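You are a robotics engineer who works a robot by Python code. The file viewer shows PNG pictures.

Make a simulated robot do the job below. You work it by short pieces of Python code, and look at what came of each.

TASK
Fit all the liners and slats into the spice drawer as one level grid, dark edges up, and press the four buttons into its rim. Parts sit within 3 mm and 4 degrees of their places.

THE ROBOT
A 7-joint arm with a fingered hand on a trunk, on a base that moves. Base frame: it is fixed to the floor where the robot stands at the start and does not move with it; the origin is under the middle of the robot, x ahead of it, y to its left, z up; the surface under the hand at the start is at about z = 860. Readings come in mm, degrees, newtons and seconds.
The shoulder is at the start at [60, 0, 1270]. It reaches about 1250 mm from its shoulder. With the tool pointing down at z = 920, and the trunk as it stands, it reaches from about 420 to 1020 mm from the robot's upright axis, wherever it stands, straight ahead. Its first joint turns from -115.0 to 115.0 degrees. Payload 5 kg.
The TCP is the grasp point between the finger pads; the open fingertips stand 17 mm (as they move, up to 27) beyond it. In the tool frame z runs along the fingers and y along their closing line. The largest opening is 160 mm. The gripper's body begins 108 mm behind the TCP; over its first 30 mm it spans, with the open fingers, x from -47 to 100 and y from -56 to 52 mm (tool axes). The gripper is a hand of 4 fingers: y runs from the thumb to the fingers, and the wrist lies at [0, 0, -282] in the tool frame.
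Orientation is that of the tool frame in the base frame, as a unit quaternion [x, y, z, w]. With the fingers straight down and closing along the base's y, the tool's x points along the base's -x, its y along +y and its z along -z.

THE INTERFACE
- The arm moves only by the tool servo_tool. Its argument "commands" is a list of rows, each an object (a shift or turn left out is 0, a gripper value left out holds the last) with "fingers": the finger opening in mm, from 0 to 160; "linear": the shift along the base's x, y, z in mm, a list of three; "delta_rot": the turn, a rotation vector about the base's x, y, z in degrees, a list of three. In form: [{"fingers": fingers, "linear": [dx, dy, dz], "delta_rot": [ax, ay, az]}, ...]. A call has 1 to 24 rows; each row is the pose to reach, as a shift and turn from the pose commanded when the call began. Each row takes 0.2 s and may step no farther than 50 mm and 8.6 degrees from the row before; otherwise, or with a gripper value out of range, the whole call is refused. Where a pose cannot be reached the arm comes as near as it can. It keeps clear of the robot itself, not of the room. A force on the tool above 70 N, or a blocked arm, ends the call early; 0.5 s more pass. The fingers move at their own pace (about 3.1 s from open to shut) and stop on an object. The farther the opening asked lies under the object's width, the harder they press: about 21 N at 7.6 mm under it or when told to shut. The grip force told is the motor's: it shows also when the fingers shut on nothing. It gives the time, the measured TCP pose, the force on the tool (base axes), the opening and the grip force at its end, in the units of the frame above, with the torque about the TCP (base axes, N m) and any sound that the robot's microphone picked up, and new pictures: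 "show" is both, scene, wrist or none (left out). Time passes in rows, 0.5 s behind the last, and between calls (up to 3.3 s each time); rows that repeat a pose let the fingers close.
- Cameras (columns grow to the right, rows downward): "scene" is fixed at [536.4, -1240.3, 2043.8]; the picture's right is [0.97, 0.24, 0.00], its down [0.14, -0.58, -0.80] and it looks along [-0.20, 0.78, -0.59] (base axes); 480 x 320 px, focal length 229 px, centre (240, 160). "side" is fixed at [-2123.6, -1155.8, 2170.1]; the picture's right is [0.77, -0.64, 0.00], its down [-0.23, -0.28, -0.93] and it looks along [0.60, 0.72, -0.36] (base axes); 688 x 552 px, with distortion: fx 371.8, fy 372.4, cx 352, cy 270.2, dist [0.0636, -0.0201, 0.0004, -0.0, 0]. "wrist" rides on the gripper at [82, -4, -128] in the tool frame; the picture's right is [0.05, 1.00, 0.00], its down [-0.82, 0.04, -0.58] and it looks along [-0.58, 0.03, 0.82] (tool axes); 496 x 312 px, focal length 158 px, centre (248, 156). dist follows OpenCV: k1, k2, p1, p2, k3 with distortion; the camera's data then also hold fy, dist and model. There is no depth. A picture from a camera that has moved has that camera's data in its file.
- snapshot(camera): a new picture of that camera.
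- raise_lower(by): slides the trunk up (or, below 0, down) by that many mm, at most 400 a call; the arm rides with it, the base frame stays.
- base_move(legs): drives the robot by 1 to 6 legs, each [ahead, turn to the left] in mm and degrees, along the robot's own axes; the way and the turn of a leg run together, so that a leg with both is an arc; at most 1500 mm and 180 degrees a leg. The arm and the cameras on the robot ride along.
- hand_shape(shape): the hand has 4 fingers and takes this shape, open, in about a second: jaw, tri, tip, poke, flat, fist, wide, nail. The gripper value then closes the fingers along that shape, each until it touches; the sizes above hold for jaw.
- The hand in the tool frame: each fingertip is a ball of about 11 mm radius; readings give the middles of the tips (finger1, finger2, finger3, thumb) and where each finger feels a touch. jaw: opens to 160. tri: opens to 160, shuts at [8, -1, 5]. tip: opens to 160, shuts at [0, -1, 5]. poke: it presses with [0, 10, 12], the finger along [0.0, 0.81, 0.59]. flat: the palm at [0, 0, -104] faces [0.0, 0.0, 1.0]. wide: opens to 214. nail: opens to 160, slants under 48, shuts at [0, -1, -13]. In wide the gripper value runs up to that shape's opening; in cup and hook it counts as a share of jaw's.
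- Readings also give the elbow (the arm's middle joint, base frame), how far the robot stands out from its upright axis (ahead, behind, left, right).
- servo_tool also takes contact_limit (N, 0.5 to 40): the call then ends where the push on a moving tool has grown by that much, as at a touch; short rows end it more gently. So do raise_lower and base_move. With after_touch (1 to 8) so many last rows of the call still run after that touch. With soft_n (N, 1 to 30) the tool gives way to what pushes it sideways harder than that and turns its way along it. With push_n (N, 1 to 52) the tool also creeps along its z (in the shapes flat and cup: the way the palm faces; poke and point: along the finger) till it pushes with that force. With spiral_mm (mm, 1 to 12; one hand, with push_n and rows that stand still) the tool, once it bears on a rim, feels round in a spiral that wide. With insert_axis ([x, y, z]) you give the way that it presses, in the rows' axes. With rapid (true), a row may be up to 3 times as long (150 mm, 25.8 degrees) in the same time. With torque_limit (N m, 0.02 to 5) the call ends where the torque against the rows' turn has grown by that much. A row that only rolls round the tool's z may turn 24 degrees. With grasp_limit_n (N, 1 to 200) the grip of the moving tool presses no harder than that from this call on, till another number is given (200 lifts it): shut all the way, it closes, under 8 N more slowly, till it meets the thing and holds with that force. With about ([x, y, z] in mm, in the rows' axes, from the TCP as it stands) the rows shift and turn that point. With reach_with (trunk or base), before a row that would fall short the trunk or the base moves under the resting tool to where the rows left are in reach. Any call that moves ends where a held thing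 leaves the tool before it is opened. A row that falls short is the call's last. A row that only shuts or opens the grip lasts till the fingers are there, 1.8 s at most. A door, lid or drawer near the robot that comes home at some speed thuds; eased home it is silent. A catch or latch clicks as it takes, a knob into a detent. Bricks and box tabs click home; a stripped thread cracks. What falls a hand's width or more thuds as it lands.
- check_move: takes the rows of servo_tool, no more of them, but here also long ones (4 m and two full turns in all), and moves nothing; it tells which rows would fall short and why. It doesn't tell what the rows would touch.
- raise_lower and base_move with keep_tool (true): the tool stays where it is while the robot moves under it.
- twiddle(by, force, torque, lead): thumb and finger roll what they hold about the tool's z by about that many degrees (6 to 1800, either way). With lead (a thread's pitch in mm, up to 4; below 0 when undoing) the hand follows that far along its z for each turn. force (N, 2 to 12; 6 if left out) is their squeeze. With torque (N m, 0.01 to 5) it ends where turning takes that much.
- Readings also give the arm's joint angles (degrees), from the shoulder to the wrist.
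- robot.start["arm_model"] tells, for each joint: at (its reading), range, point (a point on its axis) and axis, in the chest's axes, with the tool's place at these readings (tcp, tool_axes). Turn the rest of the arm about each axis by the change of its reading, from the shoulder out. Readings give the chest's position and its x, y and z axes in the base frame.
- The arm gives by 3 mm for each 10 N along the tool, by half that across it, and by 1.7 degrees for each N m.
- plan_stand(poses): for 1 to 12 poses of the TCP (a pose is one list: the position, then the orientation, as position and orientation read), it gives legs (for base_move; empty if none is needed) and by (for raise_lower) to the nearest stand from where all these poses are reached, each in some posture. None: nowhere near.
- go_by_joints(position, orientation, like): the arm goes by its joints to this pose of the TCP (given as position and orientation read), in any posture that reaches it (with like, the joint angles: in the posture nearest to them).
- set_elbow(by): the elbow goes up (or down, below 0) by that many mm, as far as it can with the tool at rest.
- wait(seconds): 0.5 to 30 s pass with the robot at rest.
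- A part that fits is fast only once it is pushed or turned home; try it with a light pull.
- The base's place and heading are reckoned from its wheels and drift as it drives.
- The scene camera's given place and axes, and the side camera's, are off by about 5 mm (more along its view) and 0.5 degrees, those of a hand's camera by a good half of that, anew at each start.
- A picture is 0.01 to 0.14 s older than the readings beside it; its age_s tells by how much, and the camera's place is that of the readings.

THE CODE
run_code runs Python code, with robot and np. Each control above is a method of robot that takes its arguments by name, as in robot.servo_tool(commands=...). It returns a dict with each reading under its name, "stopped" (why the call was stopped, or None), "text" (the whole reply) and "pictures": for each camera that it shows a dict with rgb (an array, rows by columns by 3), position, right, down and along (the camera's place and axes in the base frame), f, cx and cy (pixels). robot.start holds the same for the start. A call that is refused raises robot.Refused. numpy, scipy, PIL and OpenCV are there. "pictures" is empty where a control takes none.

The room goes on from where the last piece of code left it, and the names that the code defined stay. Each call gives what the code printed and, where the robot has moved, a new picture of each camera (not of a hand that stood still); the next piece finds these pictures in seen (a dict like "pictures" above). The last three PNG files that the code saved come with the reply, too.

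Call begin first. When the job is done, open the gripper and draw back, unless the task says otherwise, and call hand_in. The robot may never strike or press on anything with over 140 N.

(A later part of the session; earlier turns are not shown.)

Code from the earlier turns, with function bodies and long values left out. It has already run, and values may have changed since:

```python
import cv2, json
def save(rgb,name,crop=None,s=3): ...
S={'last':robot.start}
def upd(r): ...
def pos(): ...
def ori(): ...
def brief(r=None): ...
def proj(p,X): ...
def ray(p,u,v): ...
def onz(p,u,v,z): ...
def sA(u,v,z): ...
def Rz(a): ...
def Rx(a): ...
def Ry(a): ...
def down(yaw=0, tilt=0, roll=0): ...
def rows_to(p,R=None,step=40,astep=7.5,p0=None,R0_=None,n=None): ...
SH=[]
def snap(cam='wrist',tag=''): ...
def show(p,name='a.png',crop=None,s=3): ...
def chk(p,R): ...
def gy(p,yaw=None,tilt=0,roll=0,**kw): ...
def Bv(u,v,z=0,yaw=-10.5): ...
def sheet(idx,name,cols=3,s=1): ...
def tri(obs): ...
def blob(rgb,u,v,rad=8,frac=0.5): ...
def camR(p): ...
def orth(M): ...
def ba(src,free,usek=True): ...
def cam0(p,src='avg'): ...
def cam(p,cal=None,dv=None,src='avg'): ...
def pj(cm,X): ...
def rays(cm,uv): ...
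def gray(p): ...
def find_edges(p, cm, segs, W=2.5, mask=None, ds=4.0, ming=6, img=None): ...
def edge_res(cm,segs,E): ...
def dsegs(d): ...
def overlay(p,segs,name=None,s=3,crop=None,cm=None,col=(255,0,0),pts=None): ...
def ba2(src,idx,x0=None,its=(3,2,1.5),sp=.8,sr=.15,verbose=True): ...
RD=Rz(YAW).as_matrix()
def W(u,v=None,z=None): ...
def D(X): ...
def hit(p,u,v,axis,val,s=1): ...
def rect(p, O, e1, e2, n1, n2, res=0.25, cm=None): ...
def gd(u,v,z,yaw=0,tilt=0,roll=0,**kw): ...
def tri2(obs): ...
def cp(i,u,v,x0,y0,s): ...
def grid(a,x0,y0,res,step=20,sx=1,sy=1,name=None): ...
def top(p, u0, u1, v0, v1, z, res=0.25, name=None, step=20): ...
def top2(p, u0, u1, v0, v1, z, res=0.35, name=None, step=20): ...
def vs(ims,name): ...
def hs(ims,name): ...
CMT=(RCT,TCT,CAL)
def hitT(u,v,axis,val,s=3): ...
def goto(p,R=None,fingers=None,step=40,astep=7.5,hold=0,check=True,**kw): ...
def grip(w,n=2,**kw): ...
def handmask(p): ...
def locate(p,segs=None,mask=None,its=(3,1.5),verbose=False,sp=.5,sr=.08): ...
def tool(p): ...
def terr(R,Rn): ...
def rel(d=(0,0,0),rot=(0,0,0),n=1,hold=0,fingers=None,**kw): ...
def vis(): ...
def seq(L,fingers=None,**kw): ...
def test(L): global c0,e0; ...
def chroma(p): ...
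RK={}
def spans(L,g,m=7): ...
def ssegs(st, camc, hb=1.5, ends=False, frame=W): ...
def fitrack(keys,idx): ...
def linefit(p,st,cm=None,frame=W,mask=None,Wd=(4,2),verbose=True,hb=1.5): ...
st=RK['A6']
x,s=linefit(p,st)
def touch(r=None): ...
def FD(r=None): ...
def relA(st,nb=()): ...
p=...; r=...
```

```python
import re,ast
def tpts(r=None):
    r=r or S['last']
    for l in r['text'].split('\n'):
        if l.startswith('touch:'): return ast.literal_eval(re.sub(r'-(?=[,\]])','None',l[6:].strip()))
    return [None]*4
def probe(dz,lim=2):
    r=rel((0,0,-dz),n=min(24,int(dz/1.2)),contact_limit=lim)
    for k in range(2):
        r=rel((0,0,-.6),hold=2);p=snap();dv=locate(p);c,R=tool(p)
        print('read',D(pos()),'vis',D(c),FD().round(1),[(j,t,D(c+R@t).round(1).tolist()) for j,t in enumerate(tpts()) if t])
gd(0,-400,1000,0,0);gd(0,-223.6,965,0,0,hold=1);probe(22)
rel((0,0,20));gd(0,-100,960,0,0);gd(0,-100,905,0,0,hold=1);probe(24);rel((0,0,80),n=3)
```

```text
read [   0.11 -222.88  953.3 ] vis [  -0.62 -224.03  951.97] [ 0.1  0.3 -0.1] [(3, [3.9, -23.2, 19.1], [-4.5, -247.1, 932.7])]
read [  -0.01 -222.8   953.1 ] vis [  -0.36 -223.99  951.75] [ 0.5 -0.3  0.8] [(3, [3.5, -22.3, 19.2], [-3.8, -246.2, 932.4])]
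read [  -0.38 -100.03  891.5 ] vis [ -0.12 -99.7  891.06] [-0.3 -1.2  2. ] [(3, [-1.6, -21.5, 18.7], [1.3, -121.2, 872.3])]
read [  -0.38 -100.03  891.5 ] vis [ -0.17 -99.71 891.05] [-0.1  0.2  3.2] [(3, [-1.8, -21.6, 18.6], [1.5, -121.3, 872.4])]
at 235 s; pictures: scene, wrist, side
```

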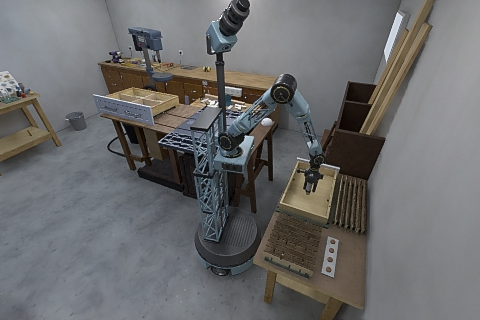

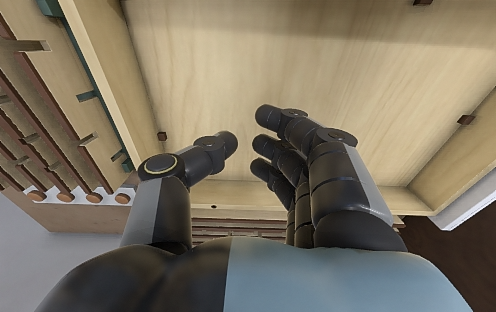

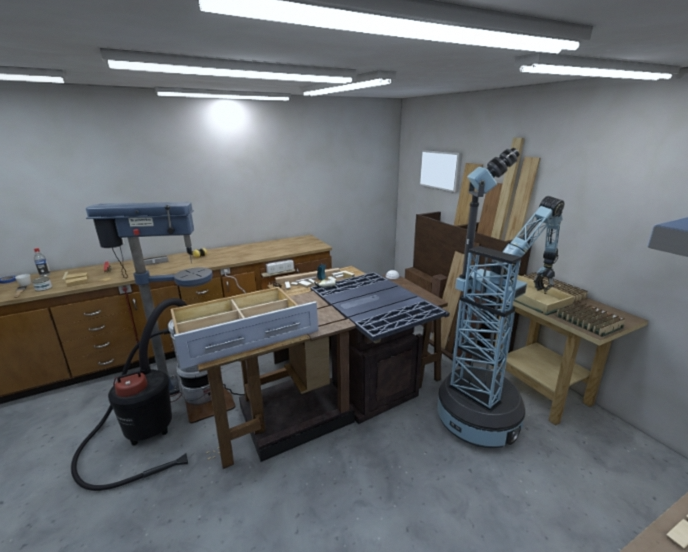

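```python
def prof_img(idx,z,u0,u1,v0,v1,res=.1,hh=45):
    rows=[]
    for i in idx:
        a=rect(SH[i],[u0,v0,z],[0,1,0],[1,0,0],v1-v0,u1-u0,res).mean(0,keepdims=True).astype(np.uint8)
        rows.append(np.repeat(a,hh,0))
    return np.array(grid(np.vstack(rows),v0,-5000,res,5))
ii=[15,16,17,18,23,24,25,26]
print([D(cam(SH[i])[1]).round().tolist() for i in ii])
vs([prof_img(ii,922.5,-28,-20,-510,-375),prof_img(ii,925.5,-28,-20,-510,-375)],'a.png')
```

```text
[[-3.0, -298.0, 1164.0], [-2.0, -387.0, 1151.0], [-3.0, -466.0, 1153.0], [-1.0, -539.0, 1153.0], [2.0, -592.0, 1153.0], [1.0, -511.0, 1155.0], [4.0, -433.0, 1149.0], [3.0, -354.0, 1162.0]]
at 235 s; pictures: a.png
```

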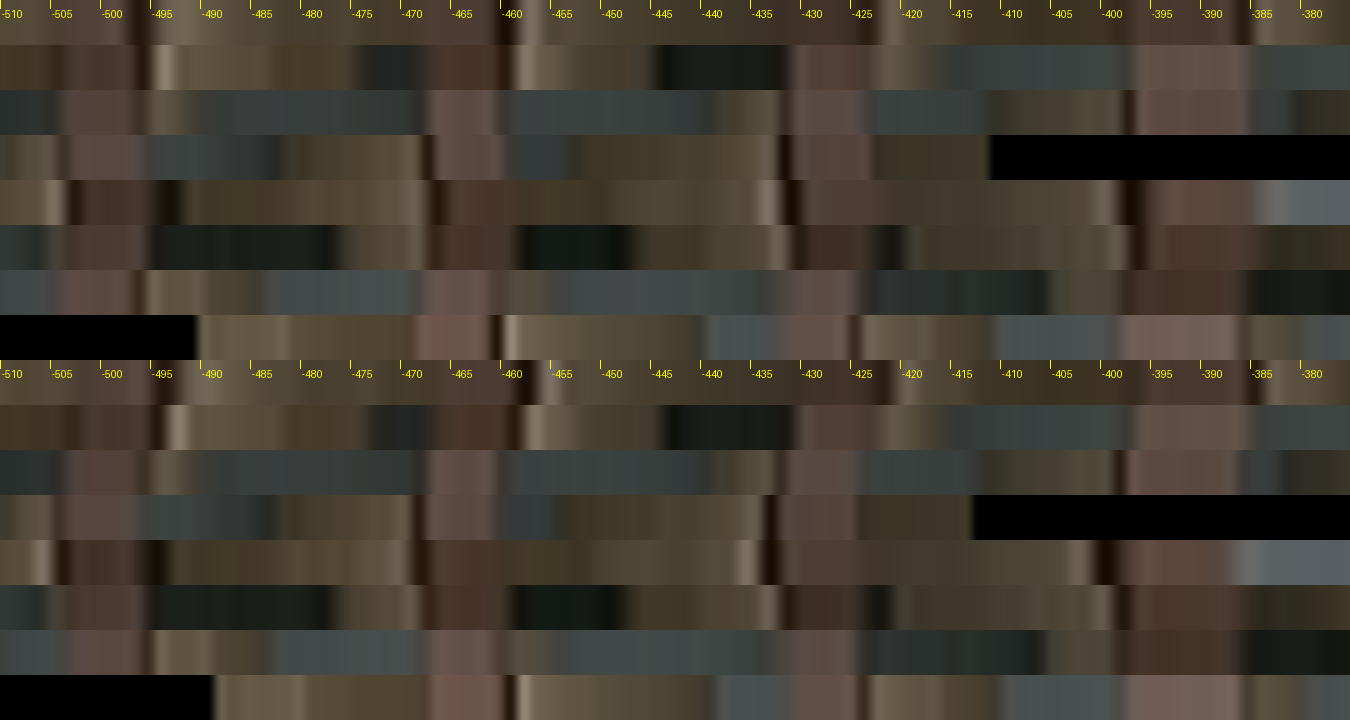

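```python
ZT=925.8
ims=[top(SH[i],-150,150,v-12,v+12,ZT,.2,step=10) for i,v in [(15,-319.5),(16,-391.5),(25,-391.5),(25,-427.5),(17,-463.6),(17,-499.6),(24,-499.6),(18,-535.6),(24,-535.6),(23,-571.6),(23,-607.6)]]
vs(ims,'a.png')
ims=[top2(SH[i],185,345,v0,v0+250,ZT,.17,step=10) for i,v0 in [(35,-250)]]
vs(ims,'b.png')
ims=[top2(SH[i],185,345,v0,v0+250,ZT,.17,step=10) for i,v0 in [(38,0)]]
vs(ims,'c.png')
```

```text
at 235 s; pictures: a.png, b.png, c.png
```

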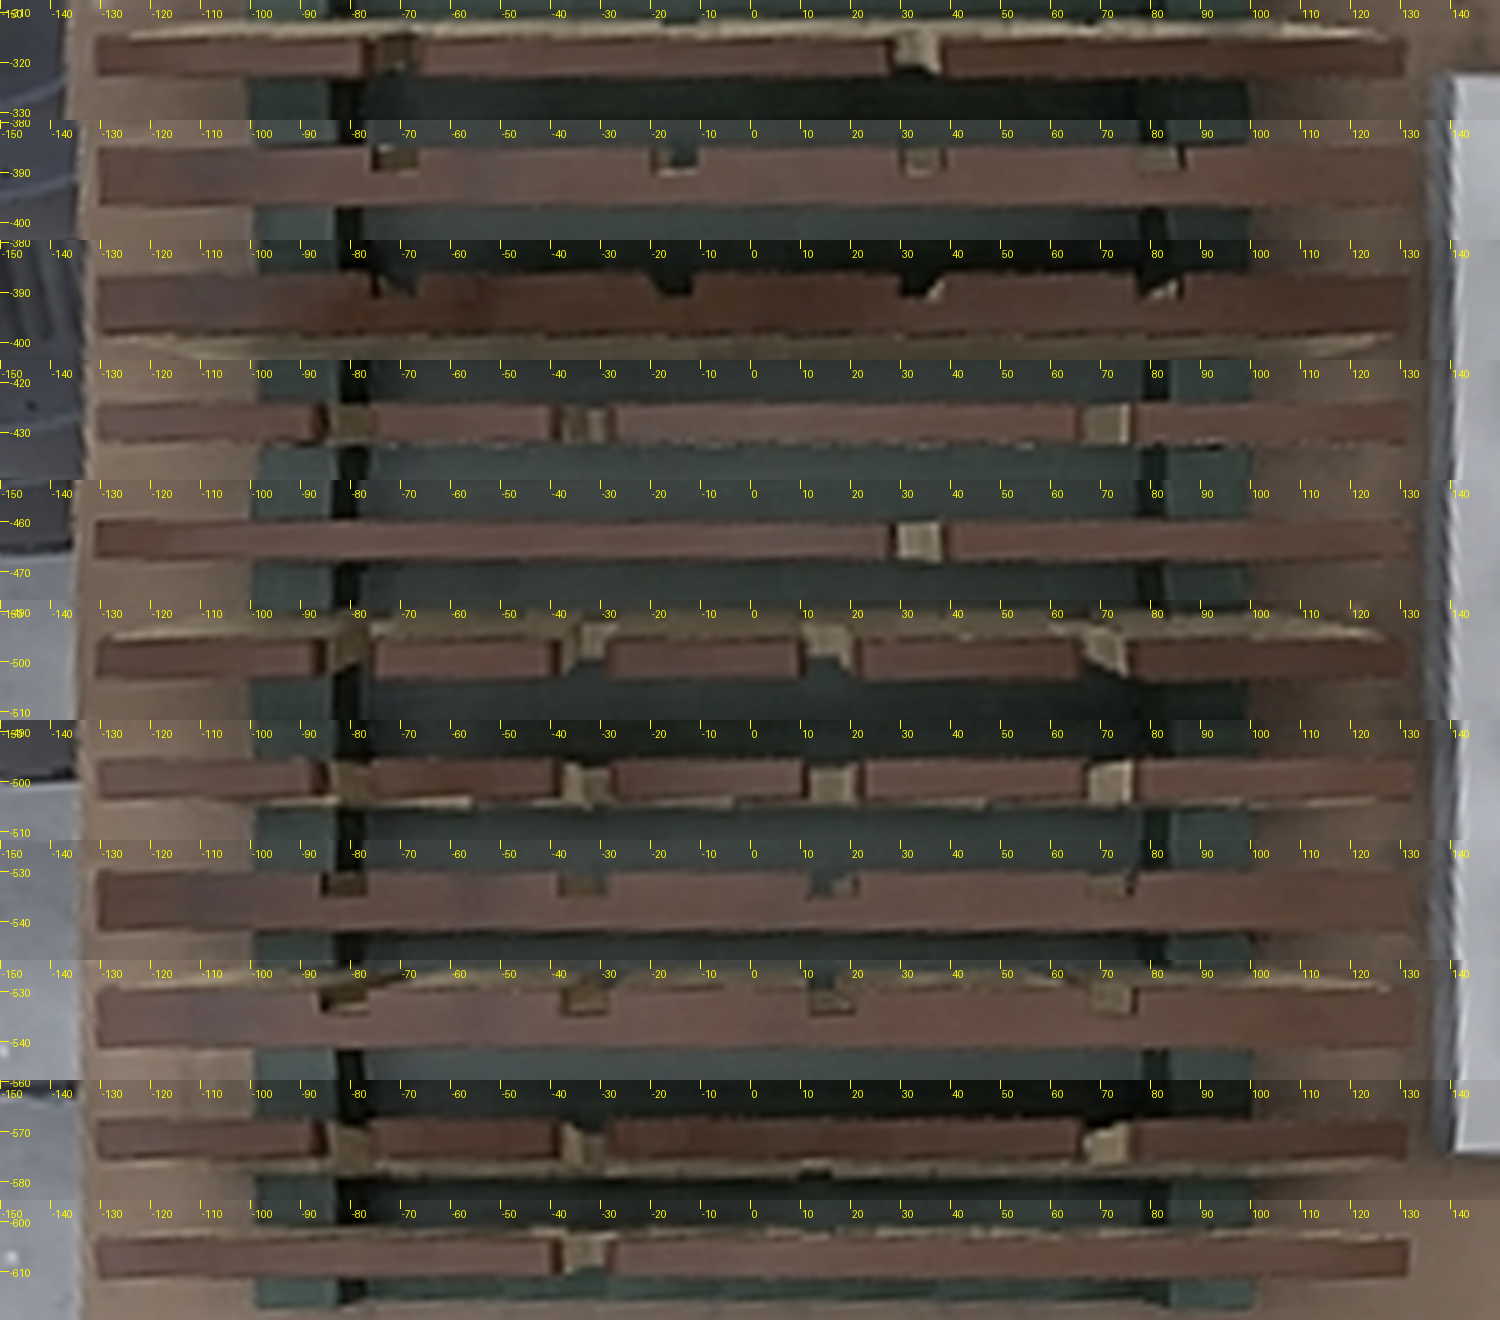

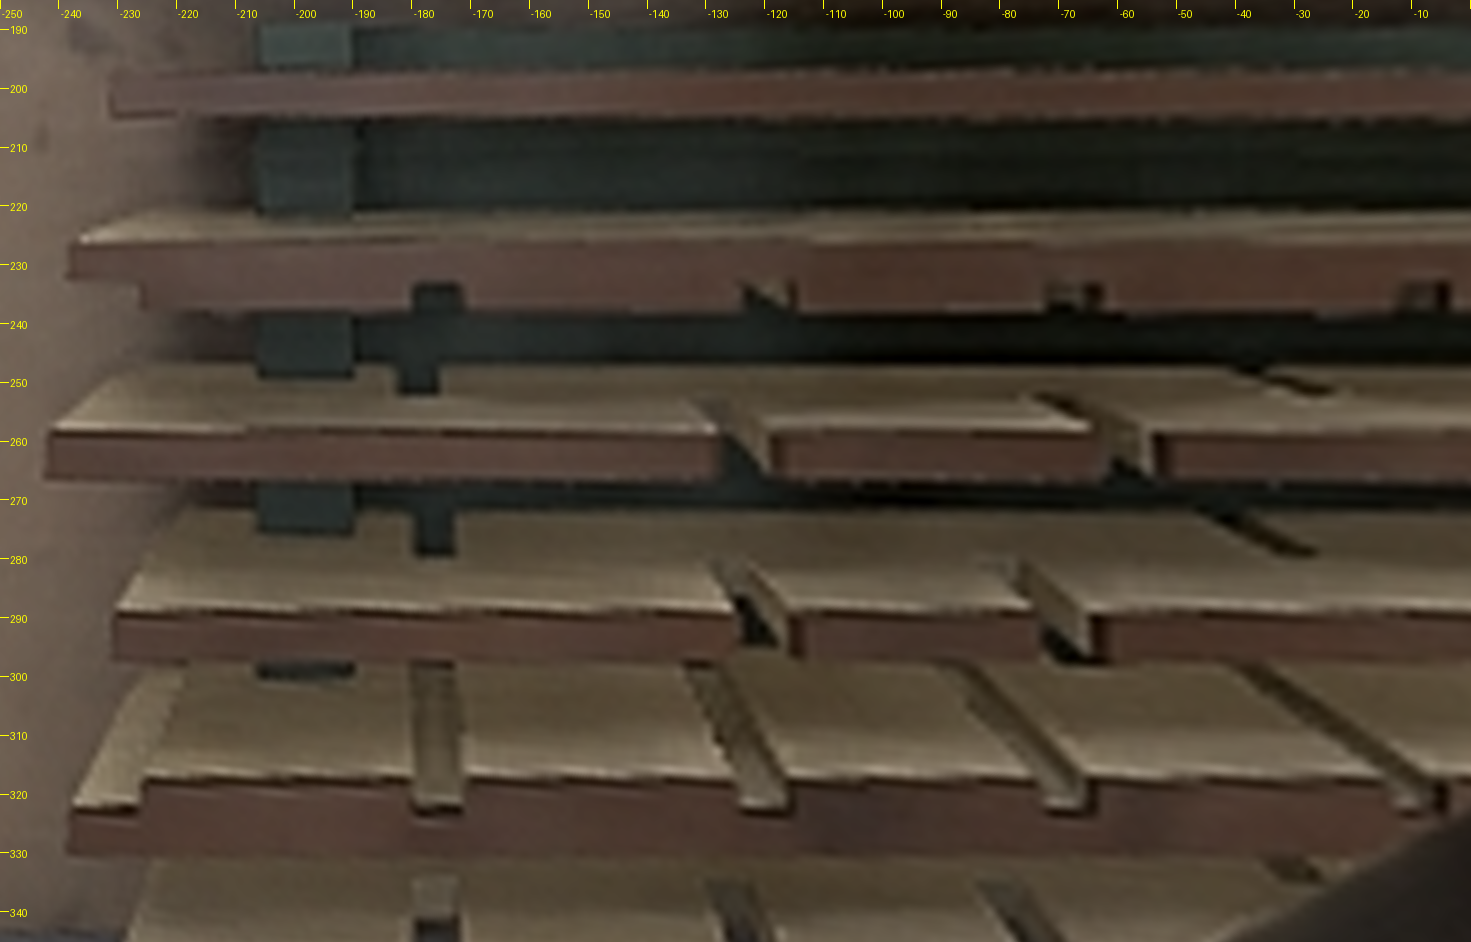

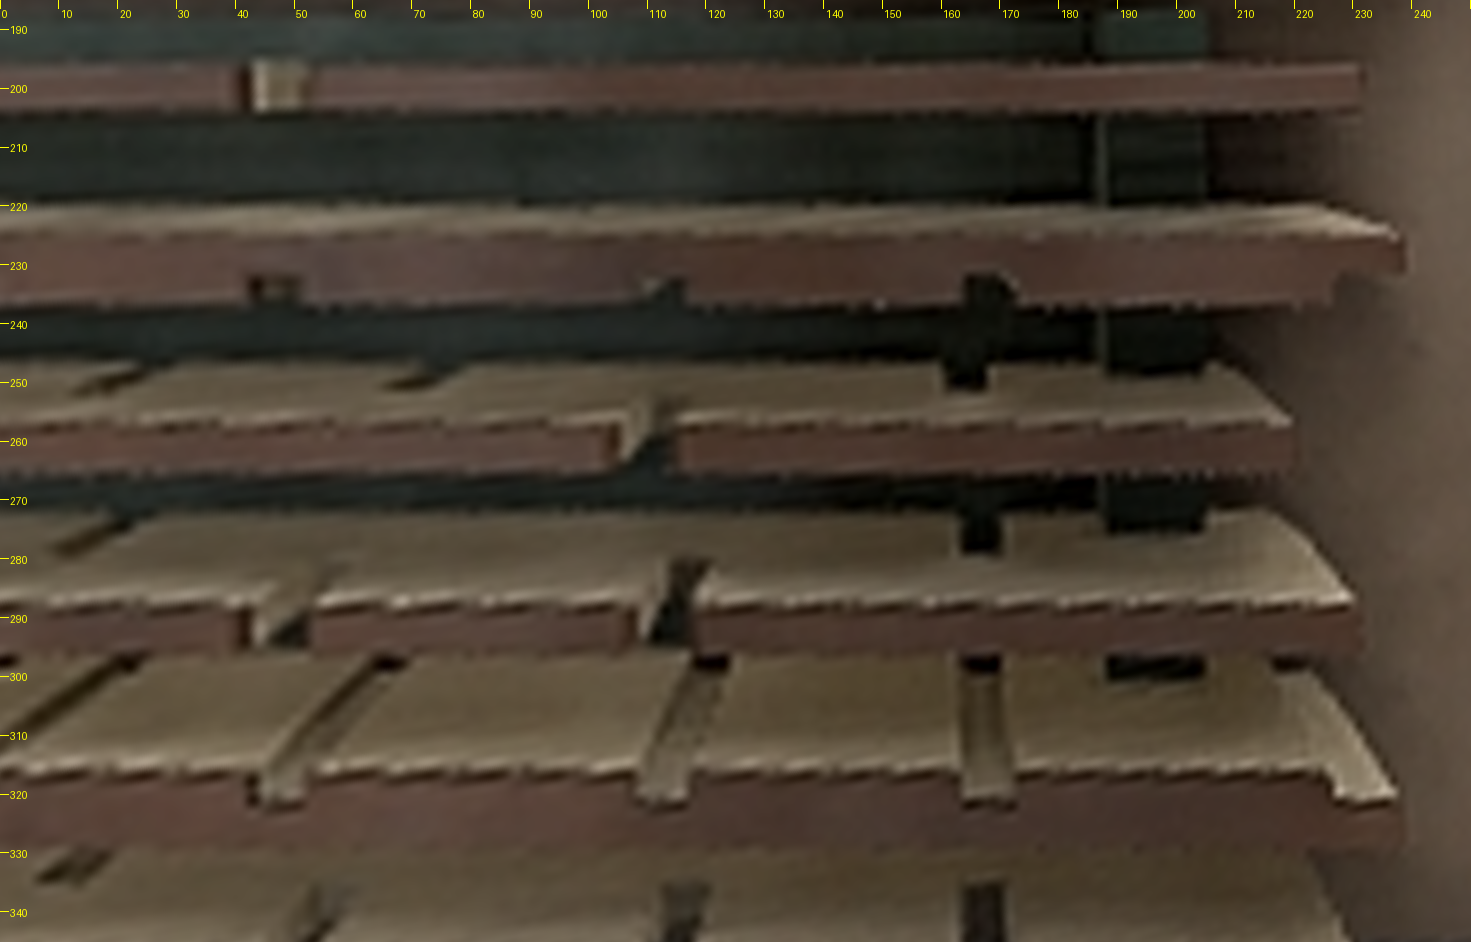

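```python
UP=[-81.2,-33.8,15.6,71.3];VQ=[-175.7,-119.5,-67.5,-8,46.7,112.3,168.]
TS,TL=7.5,12.
RK={}
tops={0:[-UP[3],-UP[1]],1:[],3:[UP[0],UP[1],UP[3]],4:[-UP[1]],5:UP,7:[UP[0],UP[1],UP[3]],8:[UP[1]]}
for i in range(9):
    g=(tops[i],tops[i]) if i in tops else ([],UP if i==6 else [-x for x in UP])
    RK['A%d'%i]=dict(c=np.array([.5,-319.4-36.05*i,ZT]),ang=0.,L=131.2,t=TS if i in tops else TL,g=g)
tb={0:[VQ[4]],2:[-VQ[5],-VQ[4],-VQ[1]],3:[VQ[1],VQ[2],VQ[4],VQ[5]],5:[VQ[j] for j in (0,1,2,4,5,6)]}
for i in range(6):
    g=(tb[i],tb[i]) if i in tb else ((VQ+[-232,232],[]) if i==1 else ([],VQ+[-232,232]))
    RK['B%d'%i]=dict(c=np.array([200.4+31*i,-11 if i==2 else 0,ZT]),ang=90.,L=231.2 if i in tb else 238.7,t=TS if i in tb else TL,g=g)
def relS(st):
    p=snap();SH.pop();x,s=linefit(p,st,verbose=False,hb=3);c,R=tool(p);c=D(c);n=s['R'][:,1]
    return (c-s['c'])@n,c,x,n,p
def center(st,tol=.4,bias=0,its=5):
    for k in range(its):
        off,c,x,n,p=relS(st)
        if abs(off-bias)<tol: break
        rel(-n*(off-bias)*.8,hold=1)
    print('centred off %.2f'%off,c,'line',x.round(2));return p
st=RK['B1']
gd(100,0,1000,-90,0);grip(14.5);gd(231.4,3,990,-90,0);gd(231.4,3,950,-90,0,hold=1);p=center(st)
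print(terr(tool(p)[1],down(S['yaw'])))
rel((0,0,942-tool(p)[0][2]),n=2,hold=1);center(st)
for k in range(10):
    r=rel((0,0,-1.5),hold=2);off,c,x,n,p=relS(st);print('off %.2f'%off,c,x[0].round(1),r['grip_width'],touch())
    if FD()[2]>5: break
show(p,'a.png',(110,0,390,250),5)
```

```text
centred off -0.11 [231.17   3.67 950.11] line [ 0.34 -0.05  1.66]
[-0.08 -0.19 -0.16]
centred off -0.37 [231.56   5.21 942.92] line [ 0.21 -0.03  1.65]
off -0.64 [231.48   4.95 942.38] 0.6 14.2 ['mean force: [0.06, 0.16, -0.3]']
off -0.84 [232.24   4.39 939.98] -0.0 14.2 ['mean force: [-0.48, 0.01, -0.44]']
off -1.00 [232.61   5.72 938.36] -0.2 14.2 ['mean force: [-0.04, -0.14, -0.15]']
off -1.13 [232.3    5.46 937.47] 0.2 14.2 ['mean force: [-0.26, 0.19, 0.26]']
off -0.80 [232.17   5.49 935.98] 0.0 14.2 ['mean force: [-0.9, -0.49, 1.49]', 'touch: [[29.5, 29.2, 9.9], [-0.5, 28.0, 9.5], [-30.3, 29.4, 10.1], -]']
off 0.19 [231.75   6.11 936.07] -0.5 14.2 ['mean force: [-0.58, 0.16, 2.83]', 'touch: [[29.3, 30.3, 8.9], [-0.4, 30.3, 8.7], [-29.3, 29.8, 8.4], [-0.1, -30.2, 8.9]]']
off 0.10 [231.61   4.54 933.81] -0.3 14.5 ['mean force: [-0.6, 0.09, 3.88]', 'touch: [[29.6, 30.5, 7.4], [-0.2, 32.5, 7.6], [-29.4, 31.9, 7.8], [-0.5, -32.5, 7.2]]']
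off -0.42 [232.02   3.49 933.18] -0.2 14.3 ['mean force: [-0.07, -0.15, 6.45]', 'touch: [[29.2, 30.6, 8.3], [0.4, 31.2, 8.6], [-30.0, 31.6, 8.3], [0.2, -31.8, 6.4]]']
at 252 s; pictures: scene, wrist, side, a.png
```

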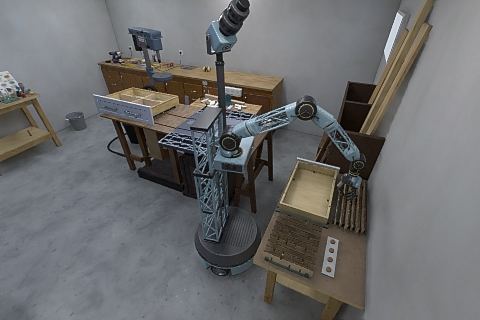

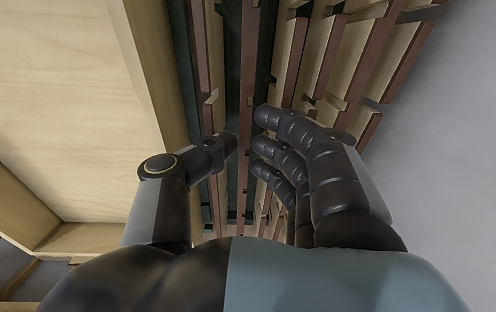

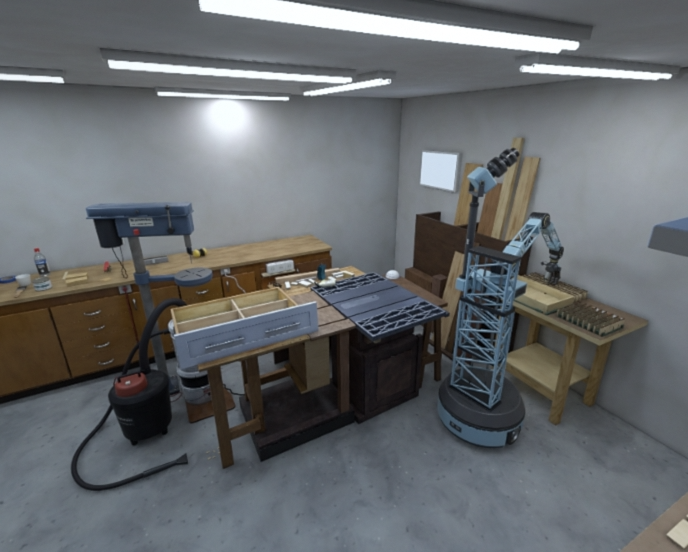

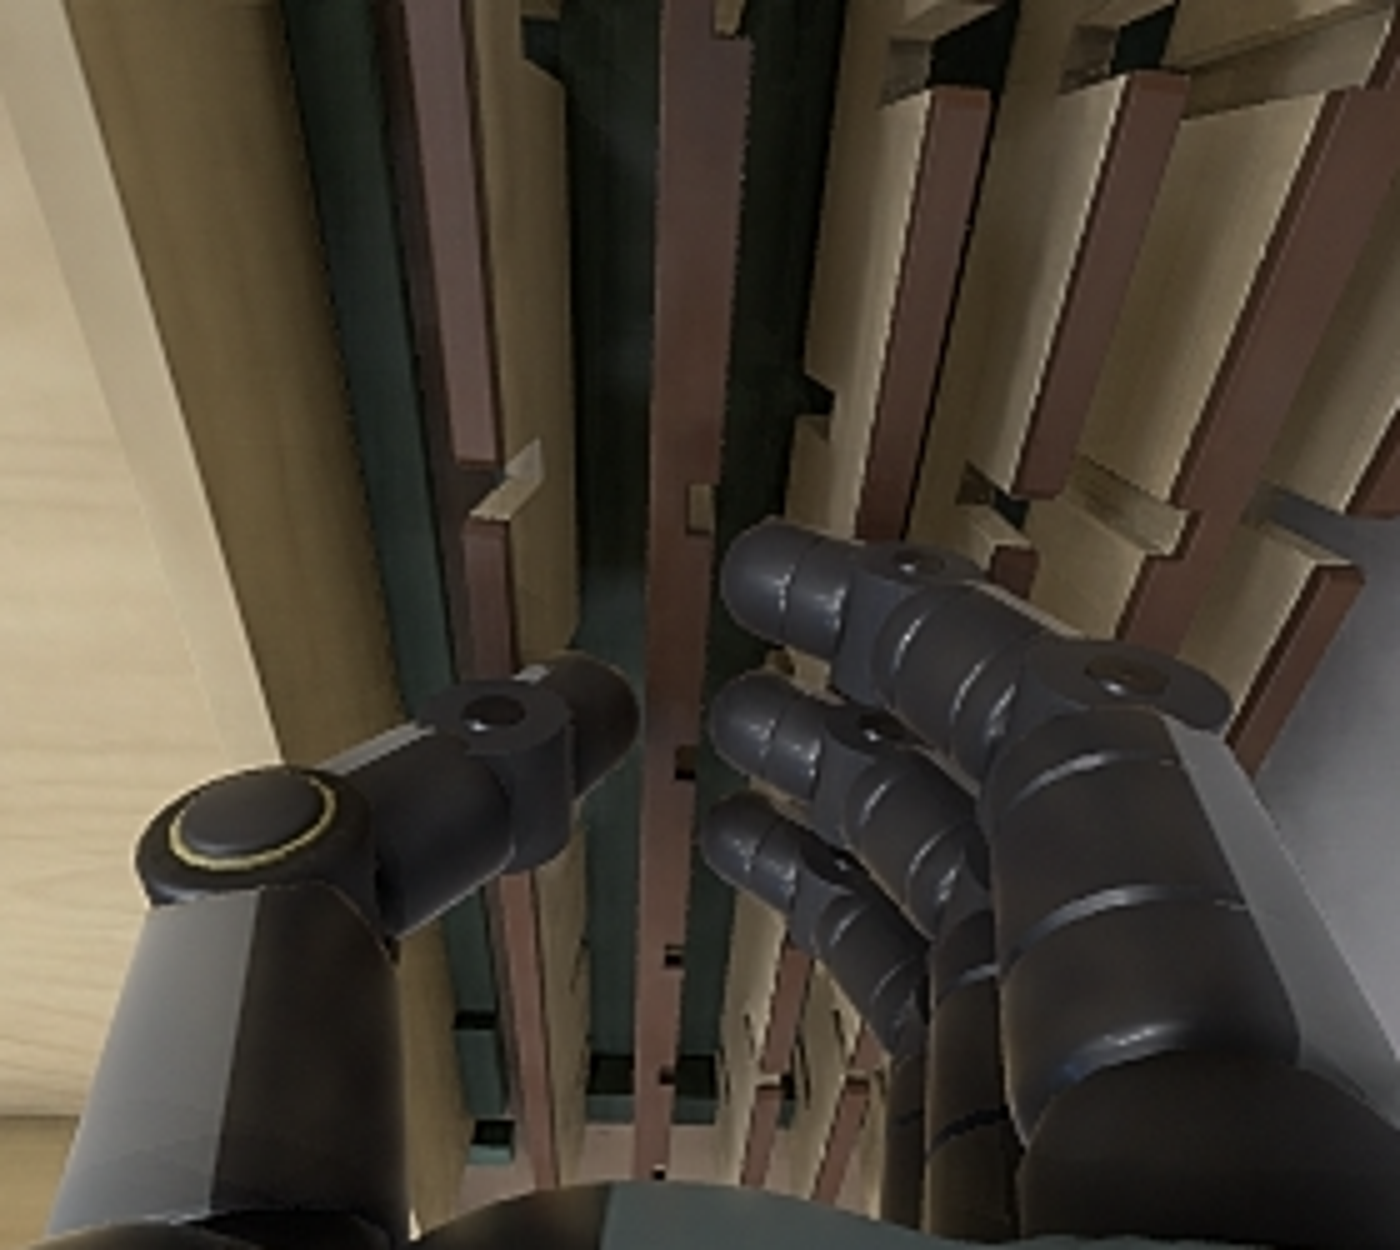

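```python
def stat(tag=''):
    r=S['last'];print(tag,D(pos()),'w',r['grip_width'],'gf',r['grasp_force'],'T',r['ft_torque'],touch(),r['stopped'] or '')
grip(11);stat()
for k in range(2): rel((0,0,-1.2),hold=2);stat()
grip(0,3);stat();print(S['last']['fingertips'])
for k in range(4): rel((0,0,2),hold=2);stat()
print(S['last']['text'])
p=snap();show(p,'a.png',(110,0,390,250),5)
```

```text
[232.19   4.77 932.9 ] w 10.7 gf 0.2 T [-0.01, -0.04, 0.02] ['mean force: [-0.91, 0.02, 3.32]', 'touch: [[29.9, 22.9, 6.6], [0.2, 24.5, 7.3], [-29.2, 26.2, 7.5], [0.0, -16.8, 6.5]]'] 
 [231.99   4.73 932.6 ] w 10.3 gf 0.2 T [0.04, -0.12, -0.02] ['mean force: [-1.21, 0.04, 4.75]', 'touch: [[30.4, 28.8, 6.5], [0.4, 27.8, 6.1], [-29.1, 25.1, 6.2], [0.1, -21.4, 6.8]]'] 
 [231.97   4.32 931.5 ] w 11.7 gf 0.1 T [-0.04, -0.18, 0.02] ['mean force: [-1.57, 1.38, 6.72]', 'touch: [[30.1, 29.0, 6.6], [-0.1, 29.0, 5.7], [-30.0, 28.5, 5.6], [-1.1, -24.0, 6.5]]'] 
 [233.01   4.22 930.3 ] w 9.8 gf 21.6 T [0.01, -0.1, 0.02] ['mean force: [-0.74, 0.39, 5.75]', 'touch: [[30.1, 8.7, 6.1], [0.3, 8.9, 6.5], [-29.2, 9.9, 6.6], [0.1, -6.6, 5.0]]'] 
[[29.7, 13.3, 5.8], [-0.1, 13.0, 5.2], [-29.7, 12.9, 6.2], [-0.1, -16.6, 3.1]]
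 [232.91   4.2  930.5 ] w 9.5 gf 21.1 T [-0.03, -0.05, -0.01] ['mean force: [-0.63, -0.42, 0.68]', 'touch: [[29.9, 7.3, 6.2], [-0.2, 6.9, 6.1], [-29.9, 7.5, 5.7], [-0.2, -7.0, 5.9]]'] 
 [232.44   5.03 932.8 ] w 9.4 gf 21.0 T [-0.01, 0.01, 0.03] ['mean force: [0.34, -0.36, -1.8]', 'touch: [[30.0, 4.8, 5.9], [0.0, 4.8, 6.5], [-29.7, 5.4, 6.1], [0.9, -7.5, 5.5]]'] 
 [233.05   4.03 934.2 ] w 9.4 gf 21.4 T [-0.03, 0.0, 0.0] ['mean force: [0.11, 0.01, -2.33]', 'touch: [[29.8, 4.8, 6.3], [0.0, 5.1, 6.0], [-30.2, 5.3, 6.0], [0.0, -7.2, 5.5]]'] 
 [231.36   4.81 937.2 ] w 9.4 gf 20.8 T [0.0, 0.01, -0.02] ['mean force: [-0.23, -0.1, -2.1]', 'touch: [[30.0, 4.9, 5.6], [0.6, 5.5, 6.3], [-30.4, 4.3, 5.7], [-0.1, -7.4, 5.3]]'] 
t: 258.3
position: [968.3, -1.9, 937.2]
orientation: [0.774, 0.634, 0.001, 0.002]
contact_force: [0.3, 0.3, -2.1]
mean force: [-0.23, -0.1, -2.1]
ft_torque: [0.0, 0.01, -0.02]
grip_width: 9.4
grasp_force: 20.8
shape: jaw
fingertips: [[29.7, 13.3, 5.8], [-0.1, 13.0, 5.2], [-29.8, 14.0, 5.5], [-0.1, -16.6, 3.1]]
touch: [[30.0, 4.9, 5.6], [0.6, 5.5, 6.3], [-30.4, 4.3, 5.7], [-0.1, -7.4, 5.3]]
joint angles: [-3.2, 55.3, -5.3, 80.0, 6.2, 44.8, 7.1]
elbow: [609.7, 18.8, 1516.0]
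joints allow a turn about the tool's z of: [200.0, -220.0]
trunk travel left (down, up): [-620.0, 370.0]
robot x, y, heading: [116.0, 0.4, -0.1]
stands out: [924.0, 310.0, 350.0, 350.0]
chest position: [117.9, -0.8, 1264.7]
chest axes: [[1.0, -0.0017, -0.0004], [0.0017, 1.0, -0.0001], [0.0004, 0.0001, 1.0]]
at 258 s; pictures: scene, wrist, side, a.png
```

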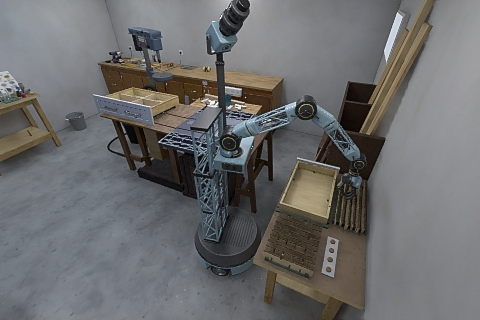

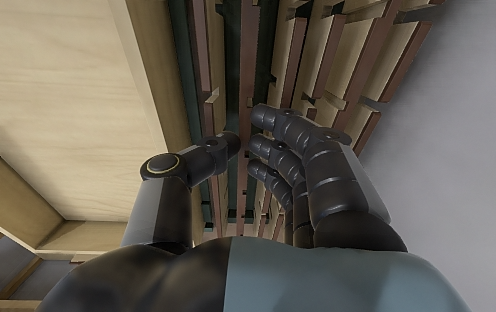

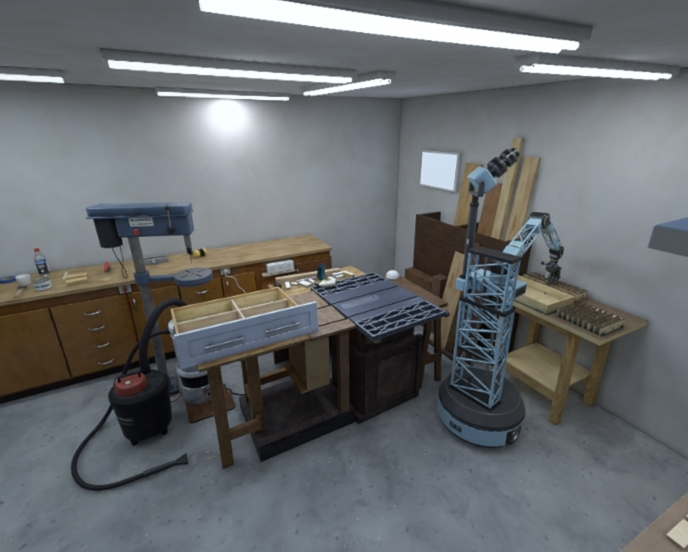

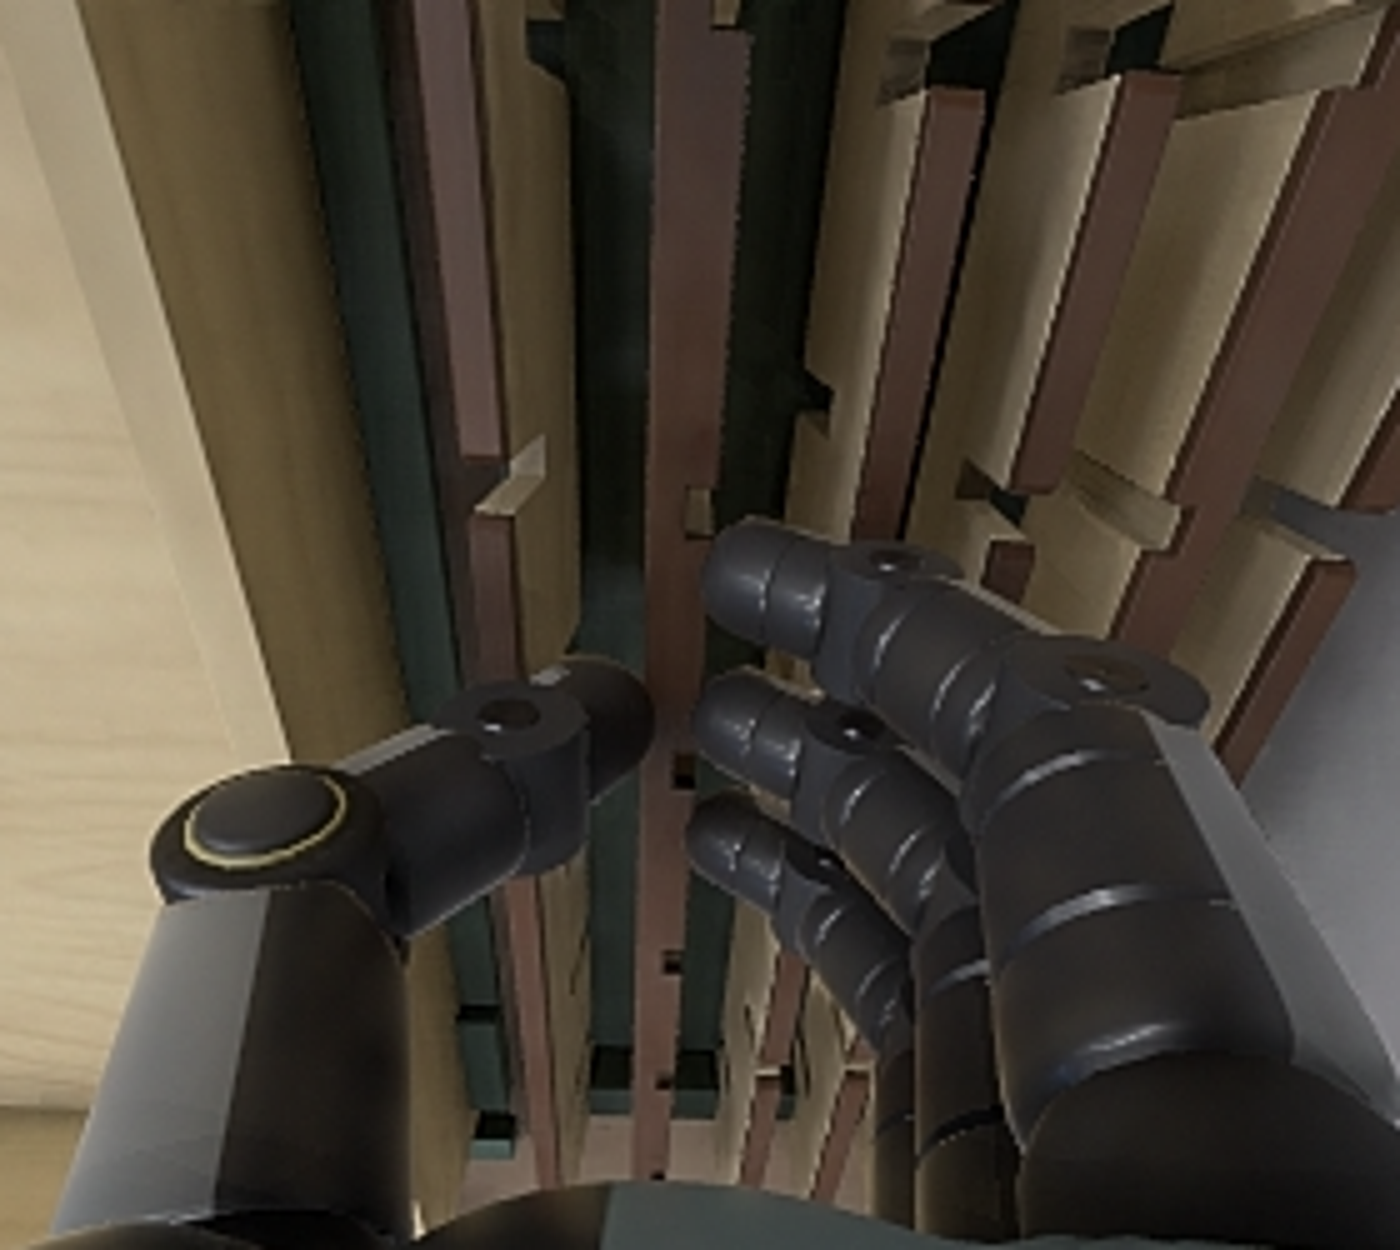

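```python
def flowdiff(p0,p1,box):
    a=gray(p0)[box[1]:box[3],box[0]:box[2]].astype(np.float32);b=gray(p1)[box[1]:box[3],box[0]:box[2]].astype(np.float32)
    return cv2.phaseCorrelate(a,b)
p0=p
r=upd(robot.wait(seconds=20));stat();print(r['fingertips'])
for k in range(2): rel((0,0,3),hold=2);stat()
r=upd(robot.wait(seconds=10));stat();print(r['fingertips'])
p=snap();show(p,'a.png',(110,0,390,250),5)
```

```text
[231.36   4.81 937.5 ] w 9.5 gf 21.4 T [-0.01, -0.03, 0.03] ['mean force: [0.09, 0.0, -2.12]', 'touch: [[29.2, 5.0, 5.9], [-0.2, 4.9, 5.5], [-30.5, 5.1, 6.2], [-0.4, -7.3, 5.8]]'] 
[[29.7, 13.3, 5.8], [-0.1, 13.0, 5.2], [-29.6, 13.5, 7.1], [-0.1, -16.6, 3.1]]
 [232.93   4.62 941.7 ] w 9.5 gf 21.0 T [0.03, -0.04, 0.04] ['mean force: [-0.19, 0.13, -1.85]', 'touch: [[29.8, 5.1, 6.1], [-0.4, 5.5, 5.2], [-29.9, 4.7, 5.9], [-0.7, -6.9, 4.7]]'] 
 [231.87   3.79 942.1 ] w 9.5 gf 21.0 T [0.03, -0.01, 0.06] ['mean force: [0.33, 0.0, -1.97]', 'touch: [[30.1, 4.8, 5.2], [0.3, 5.1, 5.9], [-30.1, 4.8, 6.0], [0.4, -6.7, 5.2]]'] 
 [231.77   3.77 942.  ] w 9.4 gf 20.8 T [-0.01, 0.03, 0.01] ['mean force: [-0.01, -0.1, -2.14]', 'touch: [[30.7, 4.6, 6.1], [-0.2, 5.1, 6.3], [-31.0, 4.9, 5.9], [0.0, -6.9, 5.2]]'] 
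[[29.7, 13.3, 5.8], [-0.1, 13.0, 5.2], [-29.6, 13.5, 7.1], [-0.4, -16.8, 3.1]]
at 290 s; pictures: scene, wrist, side, a.png
```

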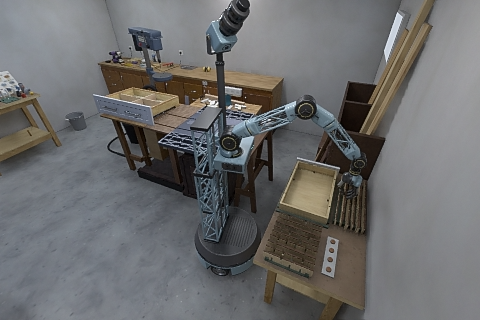

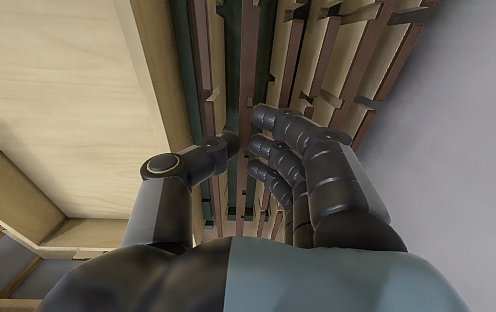

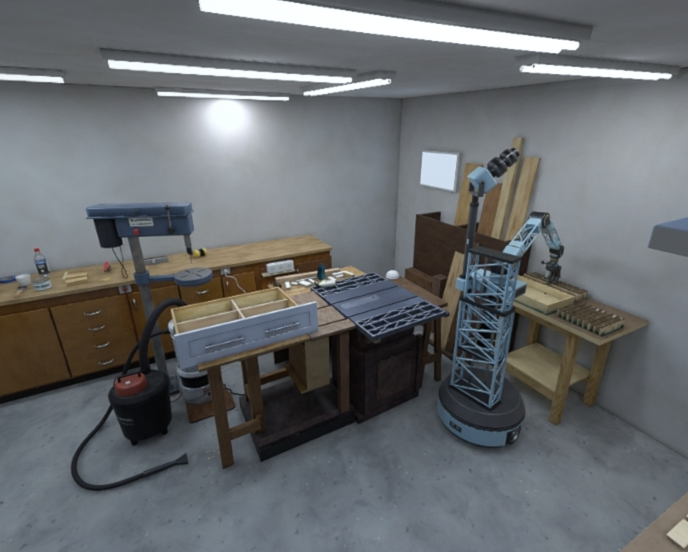

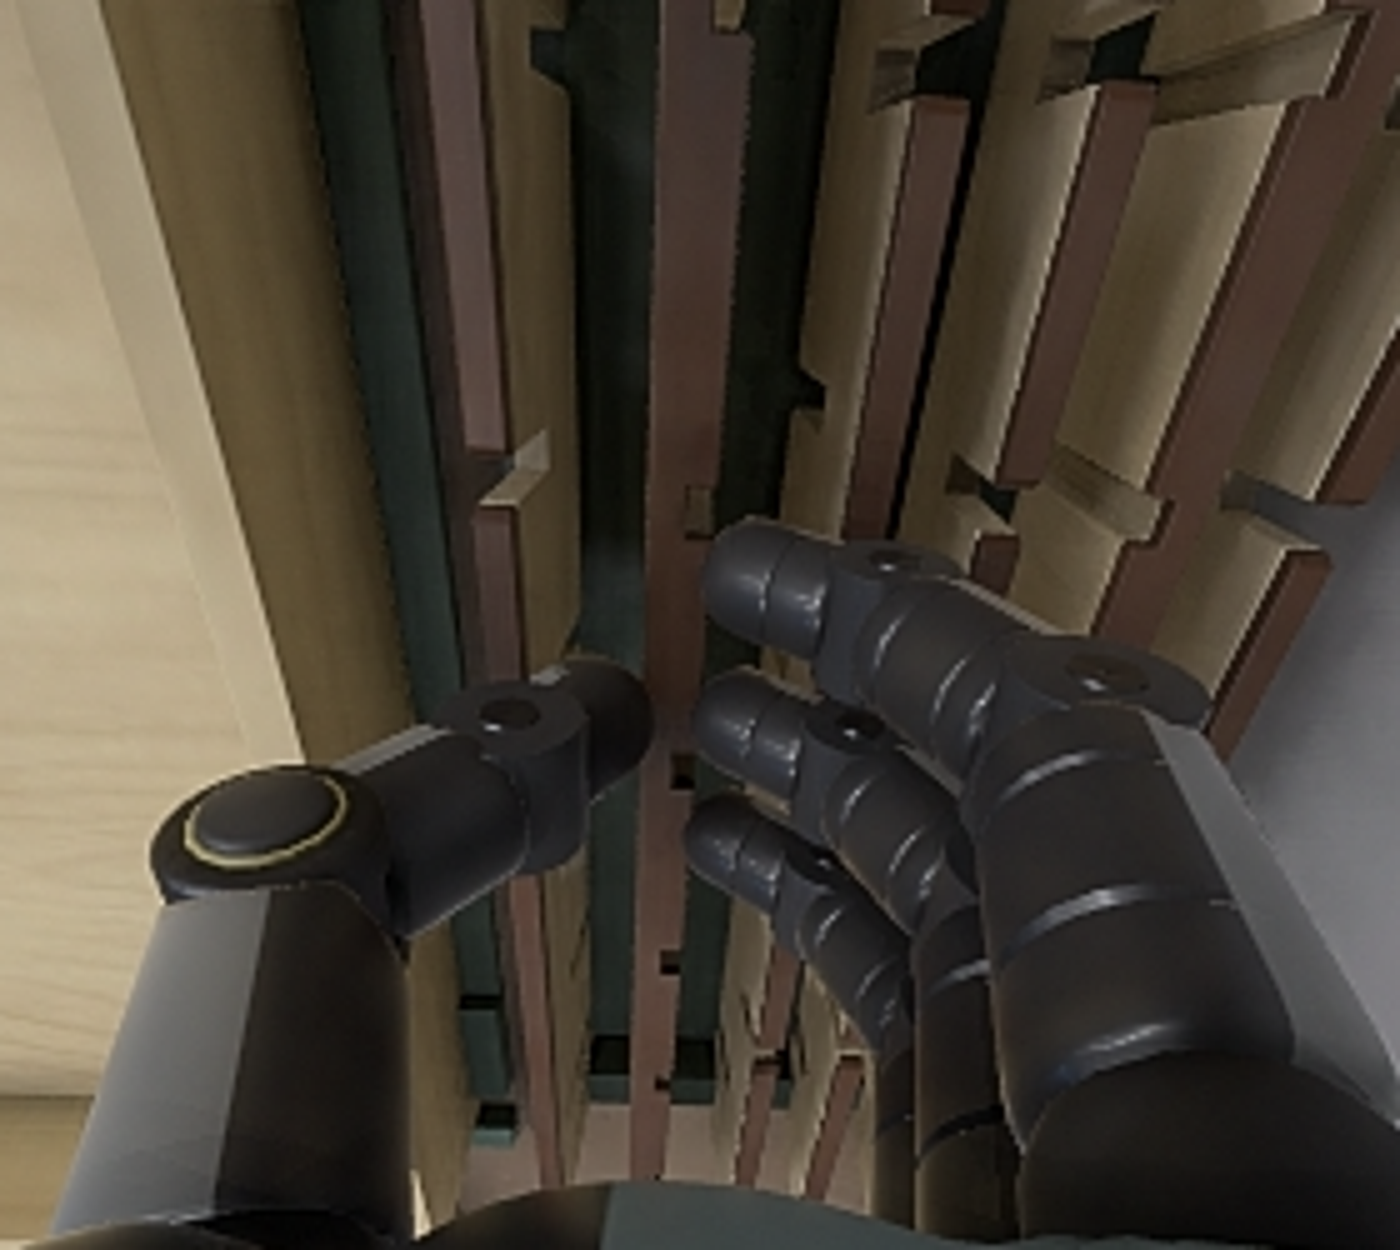

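```python
r=rel((0,0,30),n=8,contact_limit=4);stat()
r=rel((0,0,50),n=6,hold=2);stat()
gd(100,3,1022,-90,0,step=15,hold=2);stat()
ID=lambda X:np.array(X,float)
def rectT(p,x0,x1,y0,y1,z,res=.2):
    a=np.arange(x0,x1,res)+res/2;b=np.arange(y0,y1,res)+res/2
    X=np.stack(np.broadcast_arrays(a[None,:],b[:,None],z),-1)
    uv=np.nan_to_num(pj(CMT,X.reshape(-1,3)),nan=-10).reshape(len(b),len(a),2).astype(np.float32)
    return grid(cv2.remap(p['rgb'],uv[...,0],uv[...,1],cv2.INTER_CUBIC),x0,y0,res,10)
p=snap(tag='B1held');show(p,'a.png');rectT(p,-170,110,-25,25,5.5).save('b.png')
```

```text
[231.74   4.99 973.2 ] w 9.4 gf 21.3 T [-0.02, 0.02, 0.02] ['touch: [[30.0, 4.8, 6.2], [0.0, 5.7, 6.1], [-29.6, 4.5, 6.3], [0.6, -7.0, 4.9]]'] 
 [ 231.97    5.34 1022.5 ] w 9.4 gf 20.9 T [-0.04, 0.02, 0.02] ['mean force: [-0.51, 0.02, -1.77]', 'touch: [[30.0, 5.0, 6.7], [-0.3, 4.7, 5.8], [-29.6, 5.2, 6.8], [0.0, -7.1, 5.0]]'] 
 [ 101.78    1.26 1022.  ] w 9.3 gf 21.1 T [0.01, 0.0, -0.01] ['mean force: [-0.68, -0.11, -2.1]', 'touch: [[29.9, 5.1, 5.0], [-0.1, 5.3, 6.4], [-30.2, 4.7, 6.2], [-0.1, -6.6, 4.6]]']
at 296 s; pictures: scene, wrist, side, a.png, b.png
```

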